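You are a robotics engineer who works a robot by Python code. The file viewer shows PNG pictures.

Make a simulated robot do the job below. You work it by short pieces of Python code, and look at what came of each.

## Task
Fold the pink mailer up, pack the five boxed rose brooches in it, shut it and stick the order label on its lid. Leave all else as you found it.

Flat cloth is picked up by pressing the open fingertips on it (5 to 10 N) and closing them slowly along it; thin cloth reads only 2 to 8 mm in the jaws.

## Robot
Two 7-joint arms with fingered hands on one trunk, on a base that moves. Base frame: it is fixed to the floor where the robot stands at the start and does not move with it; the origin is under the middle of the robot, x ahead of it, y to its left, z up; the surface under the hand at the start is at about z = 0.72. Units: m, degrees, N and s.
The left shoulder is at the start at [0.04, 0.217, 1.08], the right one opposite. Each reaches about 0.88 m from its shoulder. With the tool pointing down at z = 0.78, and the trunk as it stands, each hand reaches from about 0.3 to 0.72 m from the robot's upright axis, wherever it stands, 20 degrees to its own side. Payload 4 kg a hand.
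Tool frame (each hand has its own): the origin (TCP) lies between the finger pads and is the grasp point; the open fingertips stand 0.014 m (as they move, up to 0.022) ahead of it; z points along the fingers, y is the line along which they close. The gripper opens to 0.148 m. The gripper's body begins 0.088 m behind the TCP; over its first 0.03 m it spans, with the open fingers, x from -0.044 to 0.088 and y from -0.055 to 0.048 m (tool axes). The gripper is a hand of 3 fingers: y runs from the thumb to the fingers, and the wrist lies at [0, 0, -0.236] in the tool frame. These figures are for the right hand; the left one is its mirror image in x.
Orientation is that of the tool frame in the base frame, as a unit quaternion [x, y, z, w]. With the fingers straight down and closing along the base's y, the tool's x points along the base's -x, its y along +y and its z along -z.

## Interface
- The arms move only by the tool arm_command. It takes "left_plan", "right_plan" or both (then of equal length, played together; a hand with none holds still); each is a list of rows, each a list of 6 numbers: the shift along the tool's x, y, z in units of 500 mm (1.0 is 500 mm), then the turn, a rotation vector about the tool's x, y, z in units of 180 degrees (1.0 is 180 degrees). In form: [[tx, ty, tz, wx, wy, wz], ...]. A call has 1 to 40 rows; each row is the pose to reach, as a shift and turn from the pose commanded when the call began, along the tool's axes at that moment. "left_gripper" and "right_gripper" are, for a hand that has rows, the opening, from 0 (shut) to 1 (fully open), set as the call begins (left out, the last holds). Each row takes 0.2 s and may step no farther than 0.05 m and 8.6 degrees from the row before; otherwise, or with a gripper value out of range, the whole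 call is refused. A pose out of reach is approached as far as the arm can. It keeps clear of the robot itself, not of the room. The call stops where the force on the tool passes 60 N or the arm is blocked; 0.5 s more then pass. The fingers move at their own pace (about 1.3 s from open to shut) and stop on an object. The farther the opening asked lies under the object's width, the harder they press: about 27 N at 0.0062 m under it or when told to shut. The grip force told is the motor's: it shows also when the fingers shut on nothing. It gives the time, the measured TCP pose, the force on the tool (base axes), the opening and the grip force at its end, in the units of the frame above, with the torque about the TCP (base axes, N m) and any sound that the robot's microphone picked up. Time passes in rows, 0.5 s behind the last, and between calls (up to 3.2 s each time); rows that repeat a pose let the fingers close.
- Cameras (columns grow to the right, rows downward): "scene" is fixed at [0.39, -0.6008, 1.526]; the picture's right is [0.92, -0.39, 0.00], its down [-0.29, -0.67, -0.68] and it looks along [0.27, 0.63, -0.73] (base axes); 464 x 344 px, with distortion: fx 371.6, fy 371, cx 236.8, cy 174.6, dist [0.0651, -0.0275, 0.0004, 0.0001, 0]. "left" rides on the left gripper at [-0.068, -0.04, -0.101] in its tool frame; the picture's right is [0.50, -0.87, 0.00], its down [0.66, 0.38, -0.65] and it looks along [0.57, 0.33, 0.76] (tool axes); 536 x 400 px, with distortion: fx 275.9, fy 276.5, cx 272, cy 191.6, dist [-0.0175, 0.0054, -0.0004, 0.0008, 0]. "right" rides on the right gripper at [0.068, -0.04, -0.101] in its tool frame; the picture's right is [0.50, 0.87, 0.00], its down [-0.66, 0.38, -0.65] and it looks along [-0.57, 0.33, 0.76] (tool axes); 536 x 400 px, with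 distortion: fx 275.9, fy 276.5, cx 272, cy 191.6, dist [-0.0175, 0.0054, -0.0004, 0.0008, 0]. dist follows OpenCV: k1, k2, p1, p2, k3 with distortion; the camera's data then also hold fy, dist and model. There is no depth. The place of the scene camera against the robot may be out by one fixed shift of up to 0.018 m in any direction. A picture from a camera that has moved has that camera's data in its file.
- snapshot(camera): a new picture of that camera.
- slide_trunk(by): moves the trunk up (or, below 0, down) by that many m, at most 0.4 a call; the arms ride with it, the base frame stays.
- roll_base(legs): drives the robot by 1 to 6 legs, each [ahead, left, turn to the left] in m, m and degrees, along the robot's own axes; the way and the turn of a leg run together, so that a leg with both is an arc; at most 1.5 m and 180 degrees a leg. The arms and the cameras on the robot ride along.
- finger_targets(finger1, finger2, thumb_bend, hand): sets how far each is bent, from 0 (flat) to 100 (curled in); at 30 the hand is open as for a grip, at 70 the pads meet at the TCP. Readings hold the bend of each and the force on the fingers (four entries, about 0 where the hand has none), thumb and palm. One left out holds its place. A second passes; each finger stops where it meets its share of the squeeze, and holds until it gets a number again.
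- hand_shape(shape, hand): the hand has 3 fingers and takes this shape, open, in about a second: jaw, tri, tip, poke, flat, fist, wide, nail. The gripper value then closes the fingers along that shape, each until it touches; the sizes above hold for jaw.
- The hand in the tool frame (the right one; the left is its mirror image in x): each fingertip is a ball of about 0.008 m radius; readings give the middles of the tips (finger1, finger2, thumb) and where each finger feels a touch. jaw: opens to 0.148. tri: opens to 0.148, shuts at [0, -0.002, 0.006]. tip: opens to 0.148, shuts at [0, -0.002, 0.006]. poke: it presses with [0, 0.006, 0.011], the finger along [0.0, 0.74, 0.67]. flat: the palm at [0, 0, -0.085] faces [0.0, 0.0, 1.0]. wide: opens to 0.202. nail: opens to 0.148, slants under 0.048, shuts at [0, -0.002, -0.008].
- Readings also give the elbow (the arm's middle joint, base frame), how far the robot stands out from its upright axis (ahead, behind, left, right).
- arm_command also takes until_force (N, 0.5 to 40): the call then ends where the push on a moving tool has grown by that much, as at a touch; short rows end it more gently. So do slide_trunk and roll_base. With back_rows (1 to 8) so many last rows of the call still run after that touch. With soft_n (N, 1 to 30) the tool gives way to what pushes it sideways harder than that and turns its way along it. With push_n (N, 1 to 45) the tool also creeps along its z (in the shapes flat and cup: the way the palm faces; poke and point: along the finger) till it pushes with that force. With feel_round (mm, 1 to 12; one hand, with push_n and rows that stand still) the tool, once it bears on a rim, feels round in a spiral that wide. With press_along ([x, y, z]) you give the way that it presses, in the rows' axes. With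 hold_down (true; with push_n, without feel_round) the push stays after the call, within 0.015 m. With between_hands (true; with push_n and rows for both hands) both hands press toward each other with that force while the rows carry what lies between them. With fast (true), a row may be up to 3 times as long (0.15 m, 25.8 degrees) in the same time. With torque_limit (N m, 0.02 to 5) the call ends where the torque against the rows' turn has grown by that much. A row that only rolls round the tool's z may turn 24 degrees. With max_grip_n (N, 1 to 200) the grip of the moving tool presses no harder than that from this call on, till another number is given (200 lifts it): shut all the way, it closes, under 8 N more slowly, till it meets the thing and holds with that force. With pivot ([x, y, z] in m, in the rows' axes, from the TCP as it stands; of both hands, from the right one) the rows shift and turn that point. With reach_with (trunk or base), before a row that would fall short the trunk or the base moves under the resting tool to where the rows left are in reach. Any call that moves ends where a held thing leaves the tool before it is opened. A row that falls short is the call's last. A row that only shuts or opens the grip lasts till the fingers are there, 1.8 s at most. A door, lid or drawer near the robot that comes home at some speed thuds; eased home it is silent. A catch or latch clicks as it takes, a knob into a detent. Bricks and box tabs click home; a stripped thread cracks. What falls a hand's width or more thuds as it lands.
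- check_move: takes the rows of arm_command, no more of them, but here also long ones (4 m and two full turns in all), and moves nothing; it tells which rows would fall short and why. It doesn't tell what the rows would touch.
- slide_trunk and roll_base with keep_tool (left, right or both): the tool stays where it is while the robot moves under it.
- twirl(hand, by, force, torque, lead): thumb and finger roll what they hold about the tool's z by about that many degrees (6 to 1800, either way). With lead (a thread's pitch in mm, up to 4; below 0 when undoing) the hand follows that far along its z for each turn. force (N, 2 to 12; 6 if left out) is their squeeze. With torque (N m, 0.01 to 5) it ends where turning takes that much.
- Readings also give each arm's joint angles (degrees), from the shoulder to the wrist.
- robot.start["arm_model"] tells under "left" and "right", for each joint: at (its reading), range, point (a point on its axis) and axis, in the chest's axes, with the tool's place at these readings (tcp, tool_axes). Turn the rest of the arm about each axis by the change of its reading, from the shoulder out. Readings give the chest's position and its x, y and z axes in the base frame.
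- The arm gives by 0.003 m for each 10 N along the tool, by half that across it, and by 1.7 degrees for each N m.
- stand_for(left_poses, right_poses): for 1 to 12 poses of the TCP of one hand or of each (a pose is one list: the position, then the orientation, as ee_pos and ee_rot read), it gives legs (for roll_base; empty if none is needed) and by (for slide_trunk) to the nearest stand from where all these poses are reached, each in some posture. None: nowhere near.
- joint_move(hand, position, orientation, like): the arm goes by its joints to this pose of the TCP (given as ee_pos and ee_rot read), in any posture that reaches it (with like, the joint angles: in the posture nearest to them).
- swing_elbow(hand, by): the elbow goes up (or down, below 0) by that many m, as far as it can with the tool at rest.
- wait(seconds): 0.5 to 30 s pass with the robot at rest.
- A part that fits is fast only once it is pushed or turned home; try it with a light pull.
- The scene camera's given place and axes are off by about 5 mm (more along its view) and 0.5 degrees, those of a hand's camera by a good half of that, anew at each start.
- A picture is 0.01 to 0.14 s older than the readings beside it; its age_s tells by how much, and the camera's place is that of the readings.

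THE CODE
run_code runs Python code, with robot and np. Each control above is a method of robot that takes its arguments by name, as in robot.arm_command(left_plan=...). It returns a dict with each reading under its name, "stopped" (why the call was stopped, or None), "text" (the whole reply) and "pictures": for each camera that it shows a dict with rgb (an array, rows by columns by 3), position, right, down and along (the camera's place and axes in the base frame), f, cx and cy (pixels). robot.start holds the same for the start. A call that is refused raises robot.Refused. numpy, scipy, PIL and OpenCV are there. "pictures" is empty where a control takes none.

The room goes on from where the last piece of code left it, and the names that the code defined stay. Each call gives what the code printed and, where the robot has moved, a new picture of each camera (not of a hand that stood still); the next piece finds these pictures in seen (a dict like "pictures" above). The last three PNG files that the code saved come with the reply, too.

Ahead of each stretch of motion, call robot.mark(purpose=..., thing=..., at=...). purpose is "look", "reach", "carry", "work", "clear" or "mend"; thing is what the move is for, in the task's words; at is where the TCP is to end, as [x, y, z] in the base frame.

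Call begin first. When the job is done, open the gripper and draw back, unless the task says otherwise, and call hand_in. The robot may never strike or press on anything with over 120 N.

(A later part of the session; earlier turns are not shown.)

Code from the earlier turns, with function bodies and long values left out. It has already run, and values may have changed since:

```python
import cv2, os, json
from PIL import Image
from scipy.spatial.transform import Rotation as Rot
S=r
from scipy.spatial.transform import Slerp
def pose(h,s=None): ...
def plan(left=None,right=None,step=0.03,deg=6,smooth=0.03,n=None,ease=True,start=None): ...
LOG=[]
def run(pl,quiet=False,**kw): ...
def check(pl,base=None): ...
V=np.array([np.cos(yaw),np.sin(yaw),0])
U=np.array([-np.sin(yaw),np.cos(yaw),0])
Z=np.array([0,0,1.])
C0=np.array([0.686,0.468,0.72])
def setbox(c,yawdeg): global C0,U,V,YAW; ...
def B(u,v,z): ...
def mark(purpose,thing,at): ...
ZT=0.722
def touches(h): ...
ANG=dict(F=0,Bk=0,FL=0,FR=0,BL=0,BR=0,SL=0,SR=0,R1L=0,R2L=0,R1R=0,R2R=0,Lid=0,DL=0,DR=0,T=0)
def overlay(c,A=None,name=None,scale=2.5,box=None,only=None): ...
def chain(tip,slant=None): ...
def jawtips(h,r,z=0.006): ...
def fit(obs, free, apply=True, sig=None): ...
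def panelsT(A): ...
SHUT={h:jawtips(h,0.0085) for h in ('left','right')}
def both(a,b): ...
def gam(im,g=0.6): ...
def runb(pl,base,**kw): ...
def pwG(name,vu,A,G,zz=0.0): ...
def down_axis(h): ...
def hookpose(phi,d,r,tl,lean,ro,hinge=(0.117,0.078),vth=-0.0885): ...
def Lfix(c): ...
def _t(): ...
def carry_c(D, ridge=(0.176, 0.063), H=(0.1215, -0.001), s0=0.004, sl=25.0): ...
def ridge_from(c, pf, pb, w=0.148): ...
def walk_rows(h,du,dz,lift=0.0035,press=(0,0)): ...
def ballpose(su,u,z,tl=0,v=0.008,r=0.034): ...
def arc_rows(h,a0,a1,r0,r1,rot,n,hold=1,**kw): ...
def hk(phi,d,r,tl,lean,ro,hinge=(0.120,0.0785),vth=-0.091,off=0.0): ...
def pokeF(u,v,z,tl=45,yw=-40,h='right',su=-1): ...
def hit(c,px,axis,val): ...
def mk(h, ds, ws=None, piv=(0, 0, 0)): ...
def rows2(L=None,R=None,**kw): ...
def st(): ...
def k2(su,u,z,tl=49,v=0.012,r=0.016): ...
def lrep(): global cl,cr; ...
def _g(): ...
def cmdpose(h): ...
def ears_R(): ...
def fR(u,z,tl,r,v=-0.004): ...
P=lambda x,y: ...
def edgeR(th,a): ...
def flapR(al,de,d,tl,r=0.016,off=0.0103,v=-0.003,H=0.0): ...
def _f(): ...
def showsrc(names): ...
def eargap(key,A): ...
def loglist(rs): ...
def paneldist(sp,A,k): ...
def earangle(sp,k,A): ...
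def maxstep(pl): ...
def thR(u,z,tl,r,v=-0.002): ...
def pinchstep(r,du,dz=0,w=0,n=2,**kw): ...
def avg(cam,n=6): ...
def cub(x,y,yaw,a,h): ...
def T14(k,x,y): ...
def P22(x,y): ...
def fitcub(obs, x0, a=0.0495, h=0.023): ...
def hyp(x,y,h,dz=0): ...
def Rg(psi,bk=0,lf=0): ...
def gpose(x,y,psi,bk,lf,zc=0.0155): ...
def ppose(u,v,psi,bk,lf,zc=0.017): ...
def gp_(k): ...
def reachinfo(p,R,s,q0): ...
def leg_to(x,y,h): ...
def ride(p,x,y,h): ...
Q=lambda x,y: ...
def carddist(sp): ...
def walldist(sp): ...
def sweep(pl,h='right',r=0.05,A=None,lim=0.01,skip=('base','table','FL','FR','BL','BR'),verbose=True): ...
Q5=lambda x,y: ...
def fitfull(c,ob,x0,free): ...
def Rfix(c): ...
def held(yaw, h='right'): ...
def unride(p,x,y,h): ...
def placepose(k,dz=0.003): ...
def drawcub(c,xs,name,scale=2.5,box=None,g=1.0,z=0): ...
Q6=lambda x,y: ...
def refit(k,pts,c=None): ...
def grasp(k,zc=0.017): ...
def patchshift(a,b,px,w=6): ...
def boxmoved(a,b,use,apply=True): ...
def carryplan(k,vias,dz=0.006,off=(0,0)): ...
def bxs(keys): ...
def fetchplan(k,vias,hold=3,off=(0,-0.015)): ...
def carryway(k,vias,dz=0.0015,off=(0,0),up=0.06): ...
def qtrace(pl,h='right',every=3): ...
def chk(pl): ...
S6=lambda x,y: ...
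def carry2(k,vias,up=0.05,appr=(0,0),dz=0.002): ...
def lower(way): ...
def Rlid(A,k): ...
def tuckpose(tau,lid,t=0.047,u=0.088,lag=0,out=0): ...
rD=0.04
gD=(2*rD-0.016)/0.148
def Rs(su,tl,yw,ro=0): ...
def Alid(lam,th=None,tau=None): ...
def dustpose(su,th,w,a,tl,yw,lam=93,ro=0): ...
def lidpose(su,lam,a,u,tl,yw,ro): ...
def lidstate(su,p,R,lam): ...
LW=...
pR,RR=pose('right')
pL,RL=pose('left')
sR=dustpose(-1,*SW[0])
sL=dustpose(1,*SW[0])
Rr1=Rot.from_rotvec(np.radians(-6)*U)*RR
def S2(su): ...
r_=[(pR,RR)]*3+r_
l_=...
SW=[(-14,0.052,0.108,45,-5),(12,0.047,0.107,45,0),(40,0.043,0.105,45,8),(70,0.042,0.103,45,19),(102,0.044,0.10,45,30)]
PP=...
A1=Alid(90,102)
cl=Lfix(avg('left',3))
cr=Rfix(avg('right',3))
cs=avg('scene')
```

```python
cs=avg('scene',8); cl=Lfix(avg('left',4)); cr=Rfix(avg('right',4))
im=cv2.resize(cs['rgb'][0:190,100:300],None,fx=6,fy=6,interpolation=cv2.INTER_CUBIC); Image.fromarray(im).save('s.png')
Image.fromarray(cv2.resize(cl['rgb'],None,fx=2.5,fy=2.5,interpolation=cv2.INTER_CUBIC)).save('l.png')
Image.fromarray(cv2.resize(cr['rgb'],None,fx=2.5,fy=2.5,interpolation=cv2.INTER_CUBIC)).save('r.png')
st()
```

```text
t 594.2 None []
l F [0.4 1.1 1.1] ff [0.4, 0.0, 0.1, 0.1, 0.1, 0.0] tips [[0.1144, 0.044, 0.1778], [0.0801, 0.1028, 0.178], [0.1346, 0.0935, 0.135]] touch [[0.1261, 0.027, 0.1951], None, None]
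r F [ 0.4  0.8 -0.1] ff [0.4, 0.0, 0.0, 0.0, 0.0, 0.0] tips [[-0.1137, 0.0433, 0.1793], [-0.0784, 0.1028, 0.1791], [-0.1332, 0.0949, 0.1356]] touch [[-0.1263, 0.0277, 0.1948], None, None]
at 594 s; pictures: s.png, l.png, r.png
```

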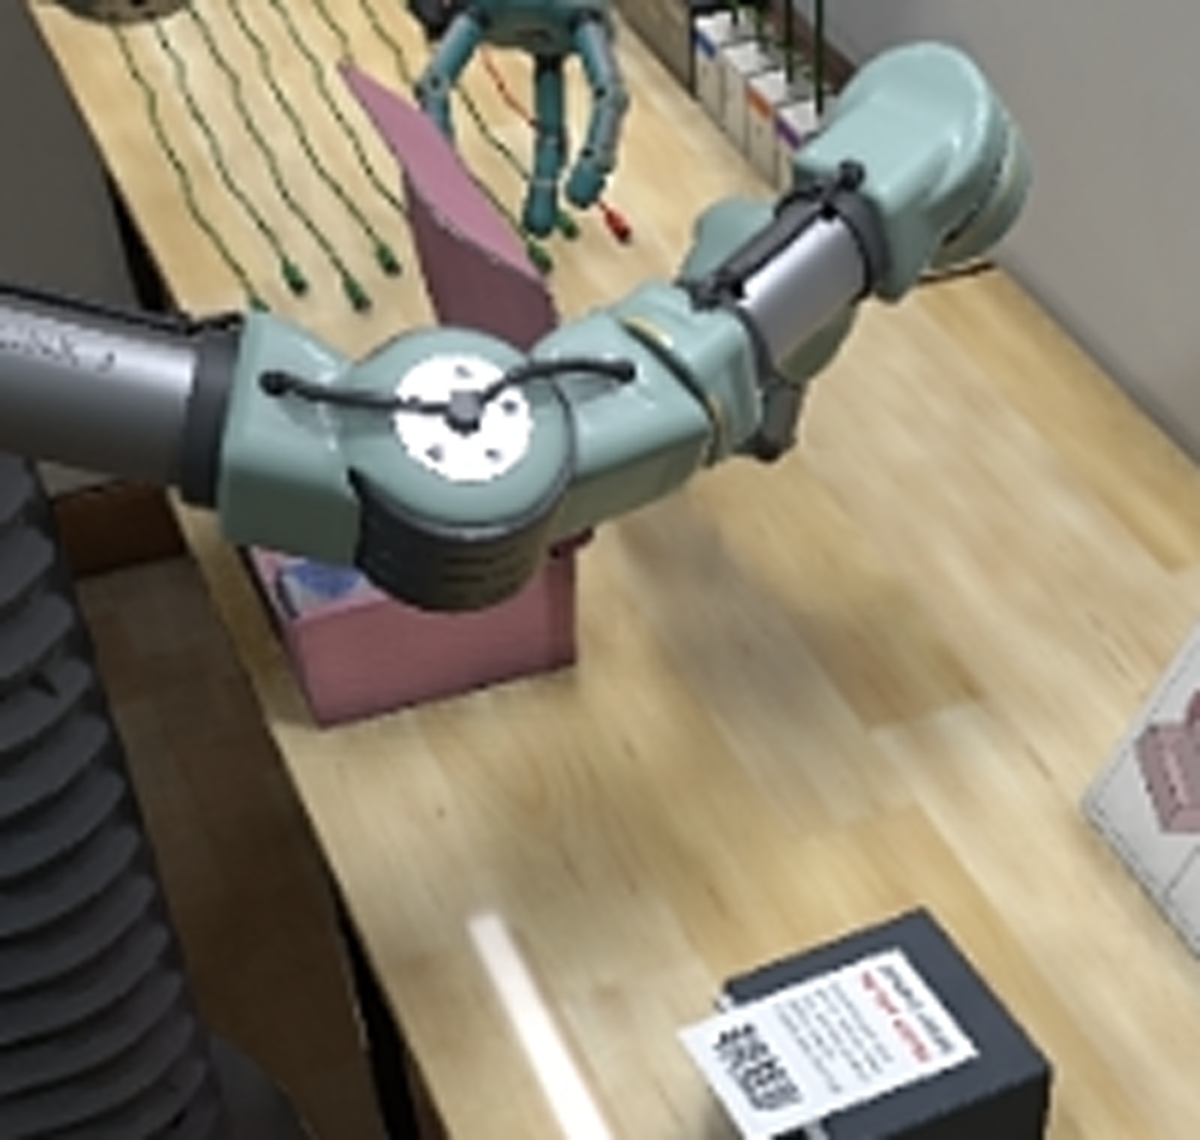

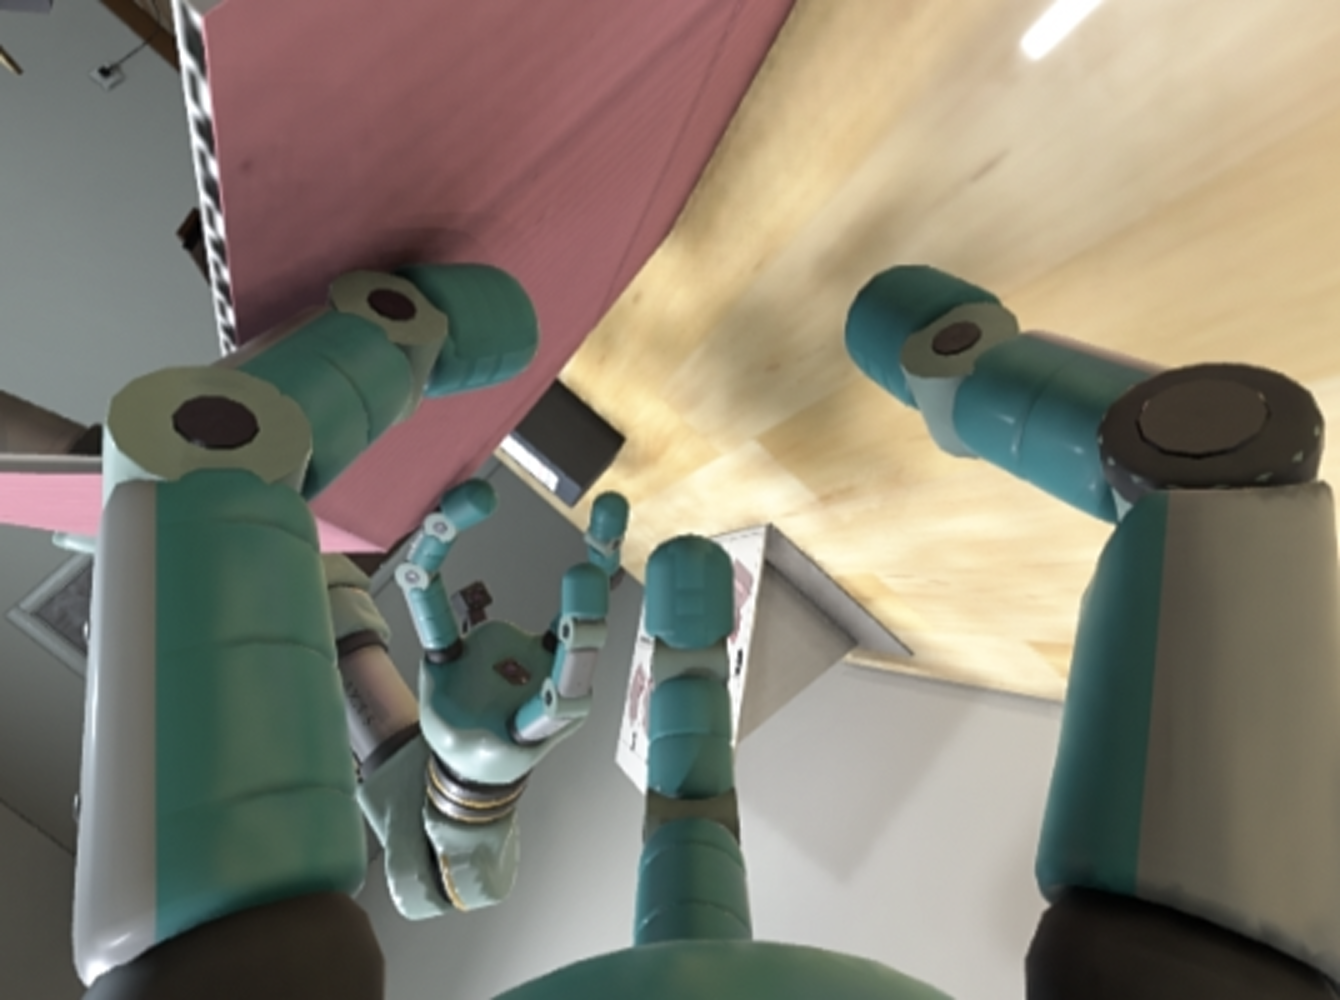

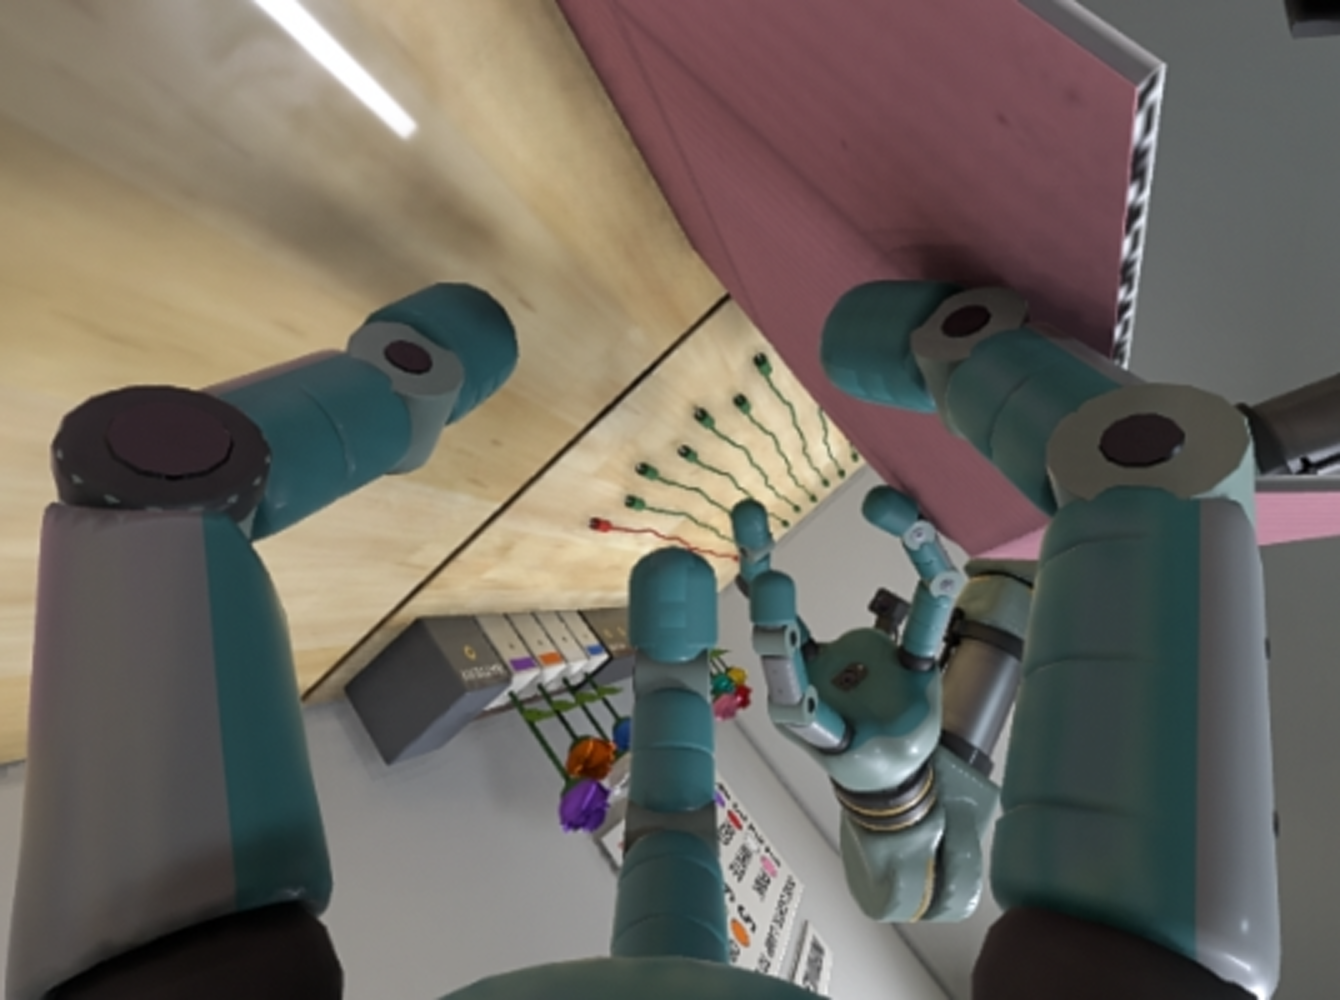

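```python
C_old=(C0.copy(),YAW)
obs=[(cs,S6(322,728),'base',(-0.0775,-0.1215)),(cs,S6(575,660),'base',(0.0775,-0.1215))]
fit(obs,['x','y','yaw'])
overlay(cs,None,'s.png',6,(100,0,300,190),only=['base','F','Bk','Lid','T','SR','DL','DR','SL'])
overlay(cl,None,'l.png',only=['base','Bk','Lid','T','DL','DR','SL'])
overlay(cr,None,'r.png',only=['base','Bk','Lid','T','DL','DR','SR'])
st()
```

```text
fit [0.5914 0.5544] 2.61 {} res [-0.4  0.1  0.5 -0.2]
t 594.2 None []
l F [0.3 1.1 1.1] ff [0.4, 0.0, 0.1, 0.1, 0.1, 0.0] tips [[0.1109, 0.1091, 0.1778], [0.0749, 0.1669, 0.178], [0.1296, 0.1591, 0.135]] touch [[0.1231, 0.0924, 0.1951], None, None]
r F [ 0.4  0.8 -0.1] ff [0.4, 0.0, 0.0, 0.0, 0.0, 0.0] tips [[-0.1171, 0.1016, 0.1793], [-0.0836, 0.1621, 0.1791], [-0.1381, 0.1526, 0.1356]] touch [[-0.1292, 0.0856, 0.1948], None, None]
at 594 s; pictures: s.png, l.png, r.png
```

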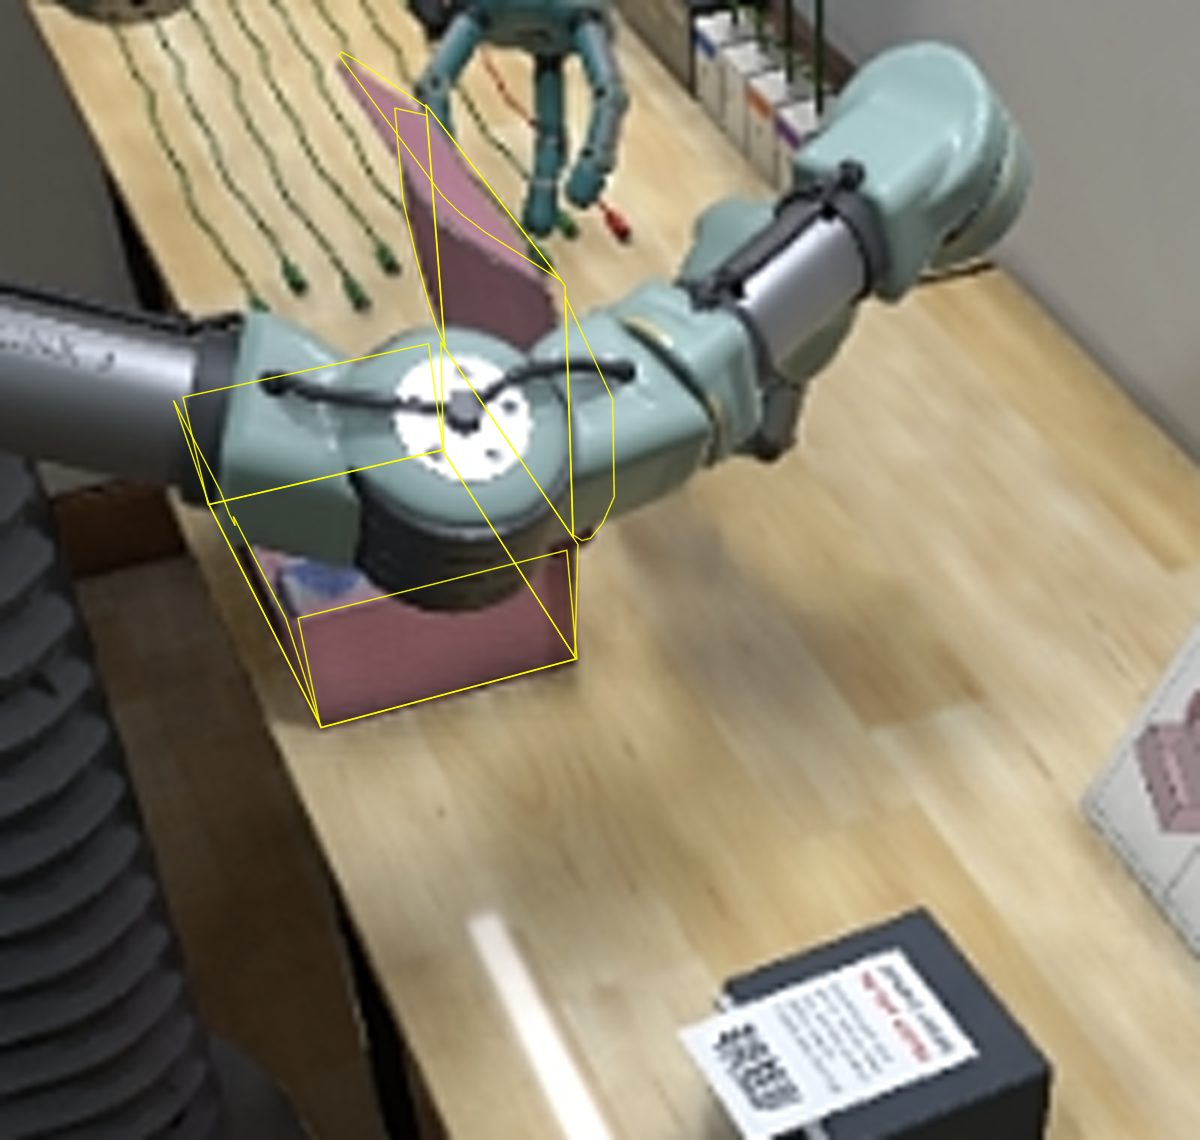

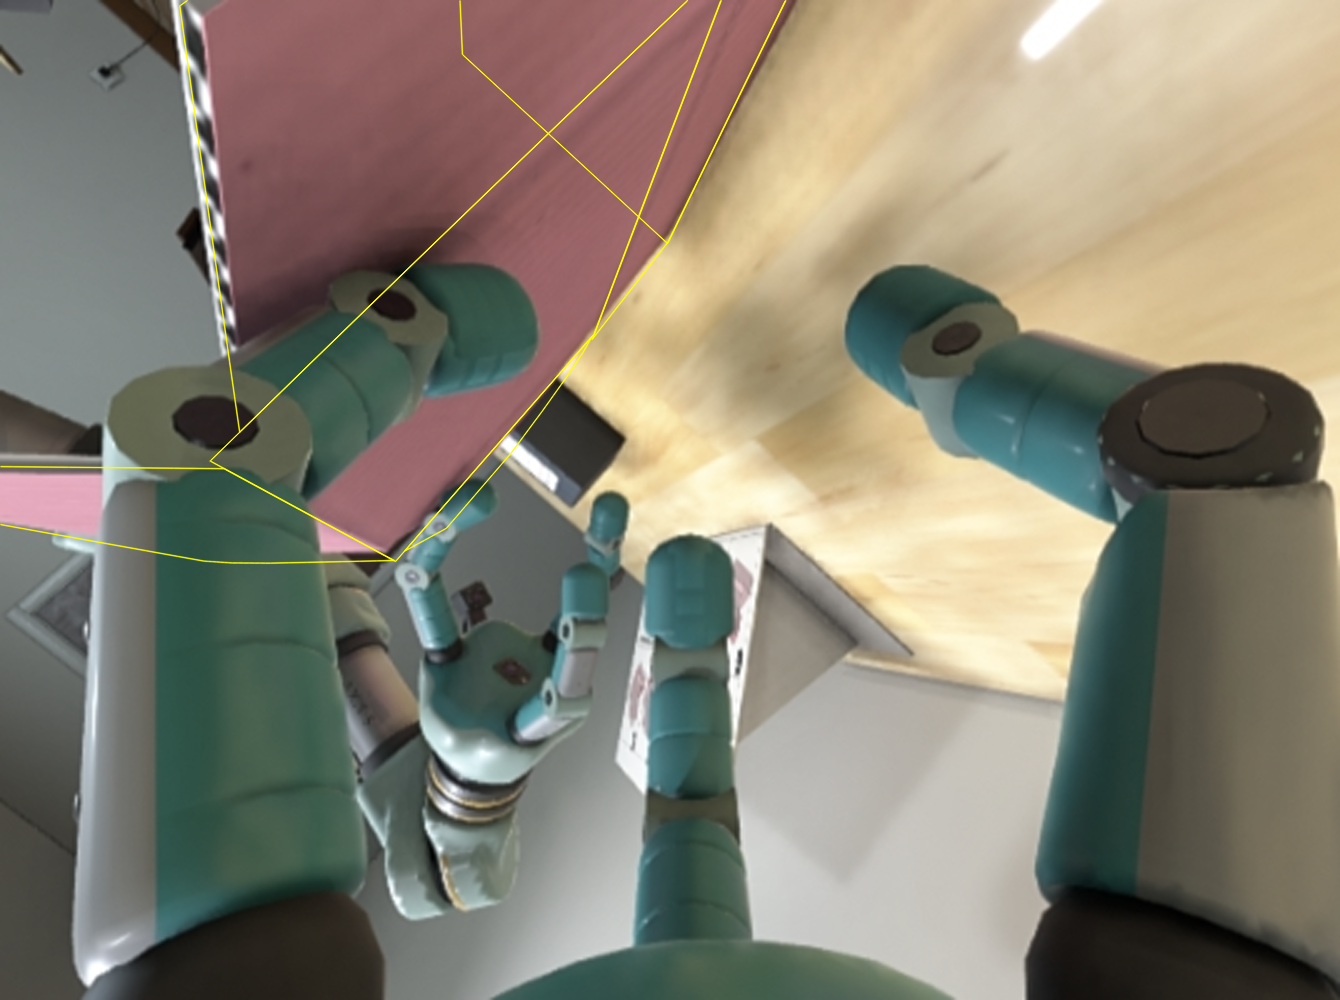

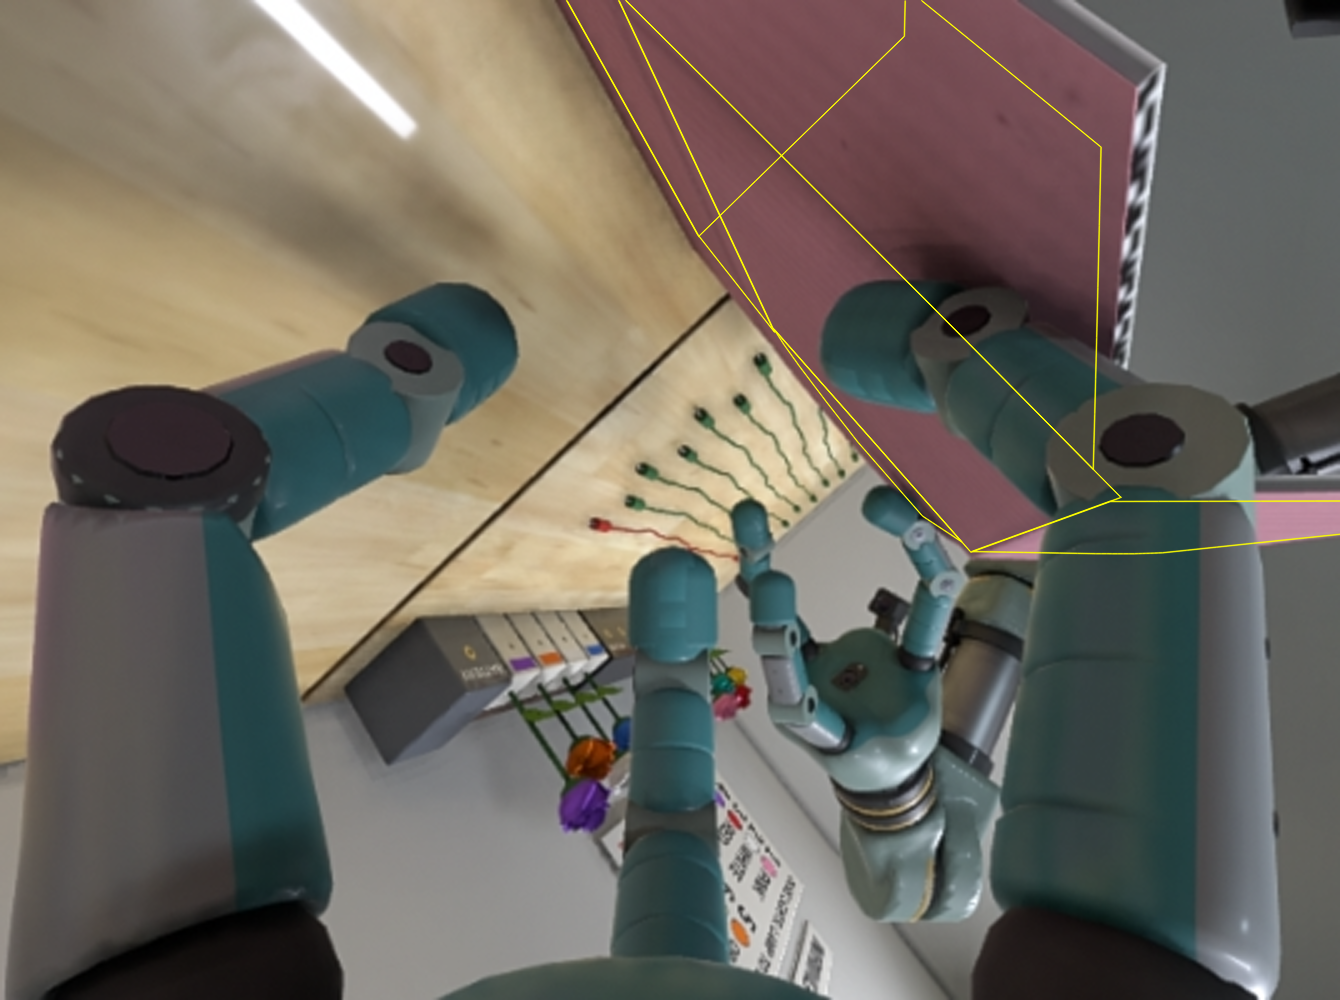

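```python
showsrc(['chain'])
for r in LOG[-16:]:
    print(r['t'],r['stopped'])
    for h in ('left','right'):
        print('   ',h[0],np.round(r[h+'_ee_pos'],3),'w',r[h+'_gripper_width'],'gf',r[h+'_gripper_force'],np.round(r[h+'_force'],1),np.round(r[h+'_moment'],2),r[h+'_finger forces'],r.get(h+'_touch'))
print([k for k in S if k.startswith('right')])
print(np.round(chain(SHUT['right'][2]),4)); print(np.round(chain(jawtips('right',0.025)[2]),4))
```

```text
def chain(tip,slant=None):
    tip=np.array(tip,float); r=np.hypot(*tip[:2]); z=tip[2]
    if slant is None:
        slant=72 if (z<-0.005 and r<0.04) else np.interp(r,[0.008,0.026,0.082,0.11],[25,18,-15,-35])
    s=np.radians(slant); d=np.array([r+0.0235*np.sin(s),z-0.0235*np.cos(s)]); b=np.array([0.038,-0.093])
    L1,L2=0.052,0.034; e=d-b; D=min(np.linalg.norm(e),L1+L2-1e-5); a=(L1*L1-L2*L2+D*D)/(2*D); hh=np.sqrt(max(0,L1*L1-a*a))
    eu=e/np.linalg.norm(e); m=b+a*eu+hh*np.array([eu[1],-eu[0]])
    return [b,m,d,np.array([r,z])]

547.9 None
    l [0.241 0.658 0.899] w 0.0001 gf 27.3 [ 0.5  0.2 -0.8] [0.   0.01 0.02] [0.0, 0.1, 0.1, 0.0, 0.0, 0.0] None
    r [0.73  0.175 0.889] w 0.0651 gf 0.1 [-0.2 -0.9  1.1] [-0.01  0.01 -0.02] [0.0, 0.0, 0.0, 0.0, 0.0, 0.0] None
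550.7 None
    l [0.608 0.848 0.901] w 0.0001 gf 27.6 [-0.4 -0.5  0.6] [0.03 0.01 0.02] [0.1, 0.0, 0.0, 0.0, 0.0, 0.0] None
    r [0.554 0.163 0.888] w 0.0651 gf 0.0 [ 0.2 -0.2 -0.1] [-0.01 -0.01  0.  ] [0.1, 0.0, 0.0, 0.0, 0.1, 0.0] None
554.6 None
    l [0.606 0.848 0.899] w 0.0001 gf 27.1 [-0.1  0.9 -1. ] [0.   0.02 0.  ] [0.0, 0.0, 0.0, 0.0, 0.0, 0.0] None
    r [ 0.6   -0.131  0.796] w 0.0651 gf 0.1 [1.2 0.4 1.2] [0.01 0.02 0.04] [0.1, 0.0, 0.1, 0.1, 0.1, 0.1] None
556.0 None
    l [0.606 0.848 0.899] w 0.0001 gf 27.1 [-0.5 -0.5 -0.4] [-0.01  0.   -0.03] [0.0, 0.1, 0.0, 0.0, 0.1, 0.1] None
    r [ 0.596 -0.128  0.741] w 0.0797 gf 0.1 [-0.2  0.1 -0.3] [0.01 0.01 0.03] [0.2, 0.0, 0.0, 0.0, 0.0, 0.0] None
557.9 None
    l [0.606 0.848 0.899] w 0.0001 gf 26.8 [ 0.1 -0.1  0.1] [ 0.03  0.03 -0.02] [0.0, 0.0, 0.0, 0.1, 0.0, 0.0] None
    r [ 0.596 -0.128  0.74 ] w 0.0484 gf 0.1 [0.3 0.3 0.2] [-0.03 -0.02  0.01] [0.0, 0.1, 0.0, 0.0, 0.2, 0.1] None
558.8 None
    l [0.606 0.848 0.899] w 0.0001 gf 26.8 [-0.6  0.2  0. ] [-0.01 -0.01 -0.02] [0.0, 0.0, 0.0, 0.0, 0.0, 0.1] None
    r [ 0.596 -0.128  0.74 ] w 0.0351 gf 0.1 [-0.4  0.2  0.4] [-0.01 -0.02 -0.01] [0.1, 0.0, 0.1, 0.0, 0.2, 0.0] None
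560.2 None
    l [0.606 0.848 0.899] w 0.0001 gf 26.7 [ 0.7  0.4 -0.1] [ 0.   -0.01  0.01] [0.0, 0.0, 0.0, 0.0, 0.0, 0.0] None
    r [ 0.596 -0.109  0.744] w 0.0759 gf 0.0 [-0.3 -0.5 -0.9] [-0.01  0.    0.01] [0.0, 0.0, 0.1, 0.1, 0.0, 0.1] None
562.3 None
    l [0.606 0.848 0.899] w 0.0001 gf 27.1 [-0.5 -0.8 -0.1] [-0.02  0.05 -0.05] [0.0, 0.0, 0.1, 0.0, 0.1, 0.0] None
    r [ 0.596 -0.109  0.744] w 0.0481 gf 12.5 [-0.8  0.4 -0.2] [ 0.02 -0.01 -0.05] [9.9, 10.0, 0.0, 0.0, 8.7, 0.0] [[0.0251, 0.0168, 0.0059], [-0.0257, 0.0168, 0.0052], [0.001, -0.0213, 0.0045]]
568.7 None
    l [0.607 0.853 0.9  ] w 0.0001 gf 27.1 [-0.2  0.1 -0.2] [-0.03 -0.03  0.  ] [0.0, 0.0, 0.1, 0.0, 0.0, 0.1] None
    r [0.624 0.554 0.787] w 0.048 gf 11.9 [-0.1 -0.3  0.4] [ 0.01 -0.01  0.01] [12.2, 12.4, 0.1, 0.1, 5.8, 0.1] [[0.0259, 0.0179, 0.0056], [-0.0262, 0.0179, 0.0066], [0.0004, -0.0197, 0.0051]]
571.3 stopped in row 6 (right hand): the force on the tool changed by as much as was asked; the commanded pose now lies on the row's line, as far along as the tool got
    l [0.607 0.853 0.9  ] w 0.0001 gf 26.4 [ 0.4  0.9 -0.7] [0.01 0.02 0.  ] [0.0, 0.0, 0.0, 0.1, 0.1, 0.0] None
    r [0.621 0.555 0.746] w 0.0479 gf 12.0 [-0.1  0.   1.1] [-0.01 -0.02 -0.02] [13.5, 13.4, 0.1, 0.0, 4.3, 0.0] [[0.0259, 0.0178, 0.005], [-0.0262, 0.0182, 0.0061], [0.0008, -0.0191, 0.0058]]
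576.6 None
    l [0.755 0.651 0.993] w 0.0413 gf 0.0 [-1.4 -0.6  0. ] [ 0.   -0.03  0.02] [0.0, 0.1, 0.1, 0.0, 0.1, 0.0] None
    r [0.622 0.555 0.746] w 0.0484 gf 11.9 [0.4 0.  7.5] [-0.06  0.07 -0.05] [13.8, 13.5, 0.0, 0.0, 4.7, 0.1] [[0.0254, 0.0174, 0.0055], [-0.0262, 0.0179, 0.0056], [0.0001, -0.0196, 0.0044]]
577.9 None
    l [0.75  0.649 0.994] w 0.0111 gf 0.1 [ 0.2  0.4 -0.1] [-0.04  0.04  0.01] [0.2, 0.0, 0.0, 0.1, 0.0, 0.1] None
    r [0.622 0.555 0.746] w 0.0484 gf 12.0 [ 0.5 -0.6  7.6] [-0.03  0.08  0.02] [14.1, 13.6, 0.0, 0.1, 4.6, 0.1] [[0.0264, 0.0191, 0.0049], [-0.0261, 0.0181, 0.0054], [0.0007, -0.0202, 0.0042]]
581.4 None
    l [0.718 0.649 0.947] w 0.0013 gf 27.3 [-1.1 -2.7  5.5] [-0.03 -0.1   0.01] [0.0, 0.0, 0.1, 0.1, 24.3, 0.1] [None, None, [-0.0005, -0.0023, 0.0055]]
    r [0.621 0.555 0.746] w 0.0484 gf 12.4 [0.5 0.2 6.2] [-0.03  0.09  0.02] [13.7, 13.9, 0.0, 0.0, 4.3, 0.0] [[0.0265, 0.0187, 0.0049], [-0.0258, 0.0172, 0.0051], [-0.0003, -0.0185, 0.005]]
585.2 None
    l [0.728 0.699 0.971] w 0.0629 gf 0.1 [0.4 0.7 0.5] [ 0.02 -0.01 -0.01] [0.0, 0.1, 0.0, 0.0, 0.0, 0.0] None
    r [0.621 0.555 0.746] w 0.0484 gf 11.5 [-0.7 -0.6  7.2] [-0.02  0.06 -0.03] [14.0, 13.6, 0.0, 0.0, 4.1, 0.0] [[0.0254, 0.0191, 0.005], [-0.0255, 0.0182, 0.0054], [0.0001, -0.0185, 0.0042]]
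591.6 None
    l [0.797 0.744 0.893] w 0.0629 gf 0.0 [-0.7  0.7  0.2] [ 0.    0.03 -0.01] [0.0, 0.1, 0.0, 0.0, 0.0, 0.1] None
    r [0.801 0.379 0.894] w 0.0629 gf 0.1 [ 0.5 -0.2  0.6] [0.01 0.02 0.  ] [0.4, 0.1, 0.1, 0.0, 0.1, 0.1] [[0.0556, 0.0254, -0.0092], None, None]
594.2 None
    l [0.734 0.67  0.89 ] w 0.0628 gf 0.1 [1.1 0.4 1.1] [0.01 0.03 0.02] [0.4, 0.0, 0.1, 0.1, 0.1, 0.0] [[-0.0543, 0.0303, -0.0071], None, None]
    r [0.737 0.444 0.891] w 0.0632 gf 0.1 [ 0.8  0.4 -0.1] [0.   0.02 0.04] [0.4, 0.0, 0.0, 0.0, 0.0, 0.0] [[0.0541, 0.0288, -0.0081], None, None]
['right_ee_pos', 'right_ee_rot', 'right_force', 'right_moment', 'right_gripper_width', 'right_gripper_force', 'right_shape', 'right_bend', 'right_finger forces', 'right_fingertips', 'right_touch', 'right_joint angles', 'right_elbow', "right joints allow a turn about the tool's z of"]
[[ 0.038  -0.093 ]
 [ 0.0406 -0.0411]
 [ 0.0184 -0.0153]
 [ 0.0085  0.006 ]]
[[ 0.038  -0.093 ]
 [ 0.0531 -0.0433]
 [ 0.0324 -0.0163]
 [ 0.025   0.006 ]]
at 594 s; pictures: none, as the robot has not moved
```

```python
for r in LOG:
    for h in ('left','right'):
        try:
            w=r[h+'_gripper_width']; ff=r[h+'_finger forces']
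        except KeyError: continue
        if w<0.013 and r[h+'_gripper_force']>4 and ff[4]>5:
            R_=Rot.from_quat(r[h+'_ee_rot'])
            print(r['t'],h[0],r[h+'_shape'],'w',w,'gf',r[h+'_gripper_force'],'Ft',R_.inv().apply(r[h+'_force']).round(1),'Mt',R_.inv().apply(r[h+'_moment']).round(2),ff[:2],ff[4],np.round(r[h+'_fingertips'],4).tolist(),r.get(h+'_touch'))
```

```text
46, 0.0049]]
250.2 r jaw w 0.0035 gf 17.6 Ft [ 1.2 -0.7 -3.5] Mt [0.04 0.01 0.05] [0.0, 0.1] 17.7 [[0.0043, 0.0046, 0.0055], [-0.0057, 0.0044, 0.004], [-0.0007, -0.0073, 0.0046]] [None, None, [-0.0002, -0.0048, 0.0052]]
251.3 r jaw w 0.0035 gf 18.2 Ft [ 1.7  0.6 -3.2] Mt [ 0.02  0.02 -0.  ] [0.0, 0.0] 17.8 [[0.0043, 0.0046, 0.0055], [-0.0057, 0.0044, 0.004], [-0.0007, -0.0073, 0.0046]] [None, None, [0.0001, -0.0039, 0.0047]]
252.4 r jaw w 0.0035 gf 18.3 Ft [-1.7 -0.3 -3.3] Mt [-0.01 -0.04 -0.07] [0.0, 0.1] 17.7 [[0.0043, 0.0046, 0.0055], [-0.0057, 0.0044, 0.004], [-0.0007, -0.0073, 0.0046]] [None, None, [-0.0003, -0.0037, 0.0046]]
253.7 r jaw w 0.0035 gf 18.4 Ft [ 1.3 -0.3 -3.4] Mt [-0.03 -0.   -0.02] [0.0, 0.0] 17.8 [[0.0043, 0.0046, 0.0055], [-0.0057, 0.0044, 0.004], [-0.0007, -0.0073, 0.0046]] [None, None, [0.0004, -0.0046, 0.0045]]
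256.3 r jaw w 0.0035 gf 17.6 Ft [ 3.2  0.4 -3.8] Mt [-0.03 -0.    0.01] [0.1, 0.0] 17.9 [[0.0043, 0.0046, 0.0055], [-0.0057, 0.0044, 0.004], [-0.0007, -0.0073, 0.0046]] [None, None, [0.0001, -0.0036, 0.0047]]
257.7 r jaw w 0.0035 gf 18.1 Ft [ 3.   0.3 -2.9] Mt [-0.01 -0.01  0.  ] [0.0, 0.1] 17.9 [[0.0043, 0.0046, 0.0055], [-0.0057, 0.0044, 0.004], [-0.0007, -0.0073, 0.0046]] [None, None, [0.0004, -0.004, 0.0056]]
260.0 r jaw w 0.0035 gf 18.1 Ft [ 2.7  0.2 -3.5] Mt [-0.02  0.05  0.02] [0.1, 0.0] 17.9 [[0.0043, 0.0046, 0.0055], [-0.0057, 0.0044, 0.004], [-0.0007, -0.0073, 0.0046]] [None, None, [0.0003, -0.0037, 0.0049]]
262.1 r jaw w 0.0035 gf 18.3 Ft [ 0.7 -0.4 -4.3] Mt [-0.01 -0.    0.03] [0.0, 0.0] 18.0 [[0.0043, 0.0046, 0.0055], [-0.0059, 0.0042, 0.0032], [-0.0007, -0.0073, 0.0046]] [None, None, [0.0003, -0.0045, 0.0054]]
264.2 r jaw w 0.0035 gf 18.0 Ft [-0.1  0.1 -3.5] Mt [ 0.03  0.03 -0.03] [0.0, 0.1] 17.8 [[0.0043, 0.0046, 0.0055], [-0.0052, 0.0047, 0.0036], [-0.0007, -0.0073, 0.0046]] [None, None, [0.0003, -0.0037, 0.0045]]
265.7 r jaw w 0.0035 gf 17.9 Ft [-1.4  0.4 -3.7] Mt [-0.01  0.01  0.01] [0.0, 0.0] 18.0 [[0.0043, 0.0046, 0.0055], [-0.0052, 0.0047, 0.0036], [-0.0004, -0.0091, 0.0052]] [None, None, [-0.0005, -0.0035, 0.0053]]
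267.3 r jaw w 0.0035 gf 18.2 Ft [-0.2  0.3 -5.2] Mt [-0.01 -0.03  0.  ] [0.0, 0.0] 18.1 [[0.0043, 0.0046, 0.0055], [-0.0052, 0.0047, 0.0036], [-0.0004, -0.0091, 0.0052]] [None, None, [0.0004, -0.0028, 0.0049]]
268.2 l fingers w 0.012 gf 11.2 Ft [-0.1 -2.9 -5.5] Mt [-0.11 -0.13  0.03] [8.0, 0.1] 15.2 [[-0.0198, 0.0145, 0.0083], [0.0081, 0.0055, 0.004], [-0.0002, -0.0019, 0.001]] [[-0.0148, 0.0109, 0.0097], None, [-0.0013, 0.0004, 0.0019]]
268.2 r jaw w 0.0035 gf 18.4 Ft [-2.   0.1 -3.7] Mt [-0.07 -0.01 -0.02] [0.0, 0.0] 18.1 [[0.0043, 0.0046, 0.0055], [-0.0052, 0.0047, 0.0036], [-0.0004, -0.0091, 0.0052]] [None, None, [0.0004, -0.0035, 0.0057]]
278.9 l fingers w 0.0105 gf 10.9 Ft [ 1.1 -0.   0.2] Mt [-0.02 -0.05 -0.02] [7.4, 0.1] 15.2 [[-0.016, 0.0118, 0.016], [0.0067, 0.0067, 0.0039], [-0.0003, 0.0002, 0.0009]] [[-0.0109, 0.0095, 0.0152], None, [-0.0013, 0.0035, 0.001]]
282.0 l fingers w 0.0106 gf 11.7 Ft [2.1 0.7 1. ] Mt [-0.08 -0.04 -0.04] [7.4, 0.1] 16.0 [[-0.016, 0.0118, 0.016], [0.0067, 0.0067, 0.0039], [-0.0003, 0.0002, 0.0009]] [[-0.0115, 0.0092, 0.0166], None, [-0.001, 0.0026, 0.0011]]
282.0 r jaw w 0.0002 gf 18.1 Ft [ 16.8  -2.2 -13.4] Mt [0.   0.01 0.06] [0.0, 0.1] 26.7 [[0.0099, -0.0021, 0.007], [0.0028, 0.0036, 0.0033], [0.0004, -0.0059, 0.0061]] [None, None, [-0.0011, -0.0047, 0.0037]]
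311.2 r jaw w 0.0 gf 18.0 Ft [  8.7  -1.  -15.8] Mt [0.1  0.03 0.07] [0.1, 0.0] 39.5 [[0.0069, 0.0029, 0.006], [-0.0023, 0.0048, 0.0066], [0.0, -0.0054, 0.0061]] [None, None, [-0.0028, -0.0027, 0.009]]
323.2 r jaw w 0.0045 gf 17.9 Ft [ 0.5  0.8 -2.1] Mt [-0.01 -0.02 -0.04] [0.0, 0.0] 15.1 [[0.0038, 0.0021, 0.0044], [-0.0059, 0.002, 0.0045], [0.0001, -0.0109, 0.0047]] [None, None, [-0.0008, -0.0062, 0.0045]]
324.0 r jaw w 0.0049 gf 17.9 Ft [-0.6  0.9 -5.5] Mt [ 0.01 -0.02  0.01] [0.0, 0.0] 16.0 [[0.0038, 0.0021, 0.0044], [-0.0059, 0.002, 0.0045], [0.0001, -0.0109, 0.0047]] [None, None, [0.0, -0.0059, 0.0046]]
324.9 r jaw w 0.0049 gf 18.3 Ft [-0.7 -0.2 -6.2] Mt [-0.    0.01 -0.  ] [0.0, 0.0] 16.1 [[0.0038, 0.0021, 0.0044], [-0.0059, 0.002, 0.0045], [0.0001, -0.0109, 0.0047]] [None, None, [0.0003, -0.0058, 0.0046]]
329.8 r jaw w 0.0049 gf 18.0 Ft [-0.6  0.2 -6.1] Mt [-0.02  0.01 -0.02] [0.1, 0.1] 16.1 [[0.0038, 0.0021, 0.0044], [-0.0059, 0.002, 0.0045], [0.0001, -0.0109, 0.0047]] [None, None, [-0.0006, -0.0055, 0.0056]]
331.0 r jaw w 0.0049 gf 18.4 Ft [-0.8  0.9 -6.7] Mt [ 0.01 -0.03  0.  ] [0.0, 0.0] 16.2 [[0.0038, 0.0021, 0.0044], [-0.0059, 0.002, 0.0045], [0.0001, -0.0109, 0.0047]] [None, None, [-0.0004, -0.0061, 0.0043]]
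333.1 r jaw w 0.0049 gf 18.2 Ft [-4.6 -0.2 -7.5] Mt [-0.06 -0.01 -0.06] [0.0, 0.0] 16.8 [[0.0038, 0.0021, 0.0044], [-0.0059, 0.002, 0.0045], [0.0001, -0.0109, 0.0047]] [None, None, [-0.0006, -0.0052, 0.0044]]
334.4 r jaw w 0.0049 gf 17.6 Ft [-4.9  1.1 -6.8] Mt [-0.03 -0.06 -0.06] [0.0, 0.0] 17.0 [[0.0038, 0.0021, 0.0044], [-0.0059, 0.002, 0.0045], [0.0001, -0.0109, 0.0047]] [None, None, [-0.0001, -0.0064, 0.0048]]
335.7 r jaw w 0.0049 gf 18.1 Ft [-3.3 -0.7 -6.9] Mt [-0.01 -0.04 -0.04] [0.1, 0.0] 17.0 [[0.0038, 0.0021, 0.0044], [-0.0059, 0.002, 0.0045], [0.0001, -0.0109, 0.0047]] [None, None, [0.0002, -0.0064, 0.0049]]
336.8 r jaw w 0.0049 gf 18.0 Ft [-3.7 -0.2 -6.3] Mt [-0.04 -0.03 -0.06] [0.0, 0.0] 16.9 [[0.0038, 0.0021, 0.0044], [-0.0059, 0.002, 0.0045], [0.0001, -0.0109, 0.0047]] [None, None, [-0.0006, -0.0057, 0.0049]]
338.4 r jaw w 0.0049 gf 18.0 Ft [-2.4 -0.3 -6.7] Mt [ 0.03 -0.03 -0.02] [0.1, 0.0] 16.9 [[0.0038, 0.0021, 0.0044], [-0.0059, 0.002, 0.0045], [0.0001, -0.0109, 0.0047]] [None, None, [-0.0002, -0.0069, 0.0052]]
339.8 r jaw w 0.0049 gf 17.3 Ft [-2.7 -0.3 -6.9] Mt [ 0.01  0.   -0.03] [0.1, 0.0] 17.0 [[0.0038, 0.0021, 0.0044], [-0.0059, 0.002, 0.0045], [0.0001, -0.0109, 0.0047]] [None, None, [0.0002, -0.0063, 0.0042]]
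342.3 r jaw w 0.0049 gf 17.6 Ft [-2.3  0.3 -6.2] Mt [ 0.01 -0.03 -0.03] [0.1, 0.0] 17.0 [[0.0038, 0.0021, 0.0044], [-0.0059, 0.002, 0.0045], [0.0001, -0.0109, 0.0047]] [None, None, [0.0001, -0.0052, 0.0054]]
342.9 r jaw w 0.0049 gf 18.8 Ft [-2.7  0.4 -7.2] Mt [-0.01 -0.02 -0.05] [0.0, 0.0] 16.9 [[0.0038, 0.0021, 0.0044], [-0.0059, 0.002, 0.0045], [0.0001, -0.0109, 0.0047]] [None, None, [-0.0002, -0.0057, 0.0048]]
346.0 r jaw w 0.0049 gf 17.5 Ft [-2.6  0.2 -7. ] Mt [-0.03 -0.02 -0.04] [0.1, 0.0] 17.0 [[0.0038, 0.0021, 0.0044], [-0.0059, 0.002, 0.0045], [0.0001, -0.0109, 0.0047]] [None, None, [-0.0004, -0.0066, 0.0053]]
347.3 r jaw w 0.0049 gf 17.5 Ft [-1.3 -0.6 -7.3] Mt [-0.01 -0.05 -0.05] [0.1, 0.1] 17.1 [[0.0038, 0.0021, 0.0044], [-0.0059, 0.002, 0.0045], [0.0001, -0.0109, 0.0047]] [None, None, [0.0004, -0.0069, 0.0054]]
348.8 r jaw w 0.0049 gf 18.2 Ft [-2.7  0.5 -6.8] Mt [ 0.01  0.01 -0.02] [0.1, 0.0] 16.9 [[0.0038, 0.0021, 0.0044], [-0.0059, 0.002, 0.0045], [0.0001, -0.0109, 0.0047]] [None, None, [-0.0006, -0.0059, 0.0048]]
350.1 r jaw w 0.0049 gf 18.1 Ft [-4.   0.9 -6.4] Mt [-0.03 -0.01 -0.06] [0.1, 0.0] 16.9 [[0.0038, 0.0021, 0.0044], [-0.0059, 0.002, 0.0045], [0.0001, -0.0109, 0.0047]] [None, None, [-0.0006, -0.0063, 0.0051]]
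352.2 r jaw w 0.0049 gf 18.2 Ft [-2.6  1.3 -5.6] Mt [ 0.02 -0.03 -0.04] [0.0, 0.1] 16.9 [[0.0038, 0.0021, 0.0044], [-0.0059, 0.002, 0.0045], [0.0001, -0.0109, 0.0047]] [None, None, [0.0, -0.0065, 0.0049]]
353.8 r jaw w 0.0049 gf 18.1 Ft [-2.4 -0.3 -5.9] Mt [ 0.01 -0.04 -0.05] [0.0, 0.0] 16.9 [[0.0038, 0.0021, 0.0044], [-0.0059, 0.002, 0.0045], [0.0001, -0.0109, 0.0047]] [None, None, [-0.0009, -0.0066, 0.0037]]
355.2 r jaw w 0.0049 gf 17.8 Ft [-2.3  0.8 -7.1] Mt [-0.01 -0.01 -0.03] [0.0, 0.0] 16.9 [[0.0038, 0.0021, 0.0044], [-0.0059, 0.002, 0.0045], [0.0001, -0.0109, 0.0047]] [None, None, [-0.0001, -0.0062, 0.0053]]
581.4 l jaw w 0.0013 gf 27.3 Ft [-1.9  5.3  2.8] Mt [-0.03  0.    0.1 ] [0.0, 0.0] 24.3 [[-0.005, 0.0057, 0.0067], [0.0041, 0.0056, 0.0059], [0.0, -0.0066, 0.0046]] [None, None, [-0.0005, -0.0023, 0.0055]]
at 594 s; pictures: none, as the robot has not moved
```

```python
for r in LOG:
    if r['t']>250: break
    for h in ('left','right'):
        try:
            w=r[h+'_gripper_width']; ff=r[h+'_finger forces']
        except KeyError: continue
        if w<0.013 and r[h+'_gripper_force']>4 and ff[4]>5:
            R_=Rot.from_quat(r[h+'_ee_rot']); Mt=R_.inv().apply(r[h+'_moment'])
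            if np.abs(Mt).max()>0.075: print(r['t'],h[0],r[h+'_shape'],'w',w,'gf',r[h+'_gripper_force'],'z',round(r[h+'_ee_pos'][2]-ZT,3),'Ft',R_.inv().apply(r[h+'_force']).round(1),'Mt',Mt.round(2),ff[:2],ff[4])
```

```text
116.6 r jaw w 0.0067 gf 19.9 z 0.053 Ft [ 2.6  3.1 -3.6] Mt [-0.19 -0.07 -0.05] [0.0, 0.1] 17.0
130.5 l jaw w 0.0048 gf 18.4 z 0.1 Ft [-5.6  3.  -2.3] Mt [-0.01 -0.15 -0.07] [0.0, 0.1] 15.2
136.0 l jaw w 0.0048 gf 18.0 z 0.066 Ft [-2.8  6.3 -3.9] Mt [-0.23 -0.04  0.02] [0.0, 0.0] 14.4
140.3 l jaw w 0.0042 gf 18.1 z 0.097 Ft [-14.6  -0.8   2.5] Mt [ 0.05 -0.   -0.09] [0.0, 0.0] 16.1
208.1 l fingers w 0.0008 gf 9.9 z 0.11 Ft [ 1.2 -2.9 -2. ] Mt [0.13 0.06 0.06] [8.7, 0.0] 11.6
210.3 l fingers w 0.0023 gf 10.2 z 0.128 Ft [ 1.1 -2.  -1.4] Mt [0.06 0.1  0.03] [9.7, 0.0] 11.7
at 594 s; pictures: none, as the robot has not moved
```

```python
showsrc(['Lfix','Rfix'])
obs=[(cs,S6(322,728),'base',(-0.0775,-0.1215)),(cs,S6(575,660),'base',(0.0775,-0.1215)),
 (cl,P(205,15),'DL',(0.273,0.176),-0.0018),(cl,P(240,340),'DL',[(0.273,0.176),(0.296,0.111)],-0.0018),
 (cl,P(668,238),'base',(0.0775,0.1215),-0.0018),(cl,P(385,548),'Lid',(0.302,-0.111),-0.0018),
 (cr,P(1136,85),'DR',(0.273,-0.176),-0.0018),(cr,P(1113,355),'DR',[(0.273,-0.176),(0.296,-0.111)],-0.0018),
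 (cr,P(695,248),'base',(0.0775,-0.1215),-0.0018),(cr,P(968,556),'Lid',(0.302,0.111),-0.0018)]
fit(obs,['x','y','yaw','Lid','DL','DR'])
st()
for su,h,k in ((1,'left','DL'),(-1,'right','DR')):
    t=touches(h)[0]; X=np.array([t[1],t[0],t[2],1]); print(h,(np.linalg.inv(panelsT(ANG)[k])@X).round(4))
overlay(cl,None,'l.png',only=['base','Bk','Lid','T','DL','DR','SL'])
overlay(cr,None,'r.png',only=['base','Bk','Lid','T','DL','DR','SR']);
```

```text
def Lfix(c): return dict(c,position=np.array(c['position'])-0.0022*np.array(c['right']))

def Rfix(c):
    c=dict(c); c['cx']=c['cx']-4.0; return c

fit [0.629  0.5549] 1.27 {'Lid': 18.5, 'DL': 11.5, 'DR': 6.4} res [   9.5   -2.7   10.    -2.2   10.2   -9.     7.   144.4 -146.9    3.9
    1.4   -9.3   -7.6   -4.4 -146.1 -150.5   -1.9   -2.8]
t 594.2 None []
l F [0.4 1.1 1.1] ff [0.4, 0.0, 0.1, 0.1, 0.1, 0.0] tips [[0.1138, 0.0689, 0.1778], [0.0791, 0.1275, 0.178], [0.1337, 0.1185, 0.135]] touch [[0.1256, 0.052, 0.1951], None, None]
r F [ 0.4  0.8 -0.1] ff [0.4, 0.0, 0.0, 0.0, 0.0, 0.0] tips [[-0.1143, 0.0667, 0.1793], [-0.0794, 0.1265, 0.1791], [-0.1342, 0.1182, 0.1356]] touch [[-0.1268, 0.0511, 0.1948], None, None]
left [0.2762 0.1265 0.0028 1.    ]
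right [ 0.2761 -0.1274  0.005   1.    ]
at 594 s; pictures: l.png, r.png
```

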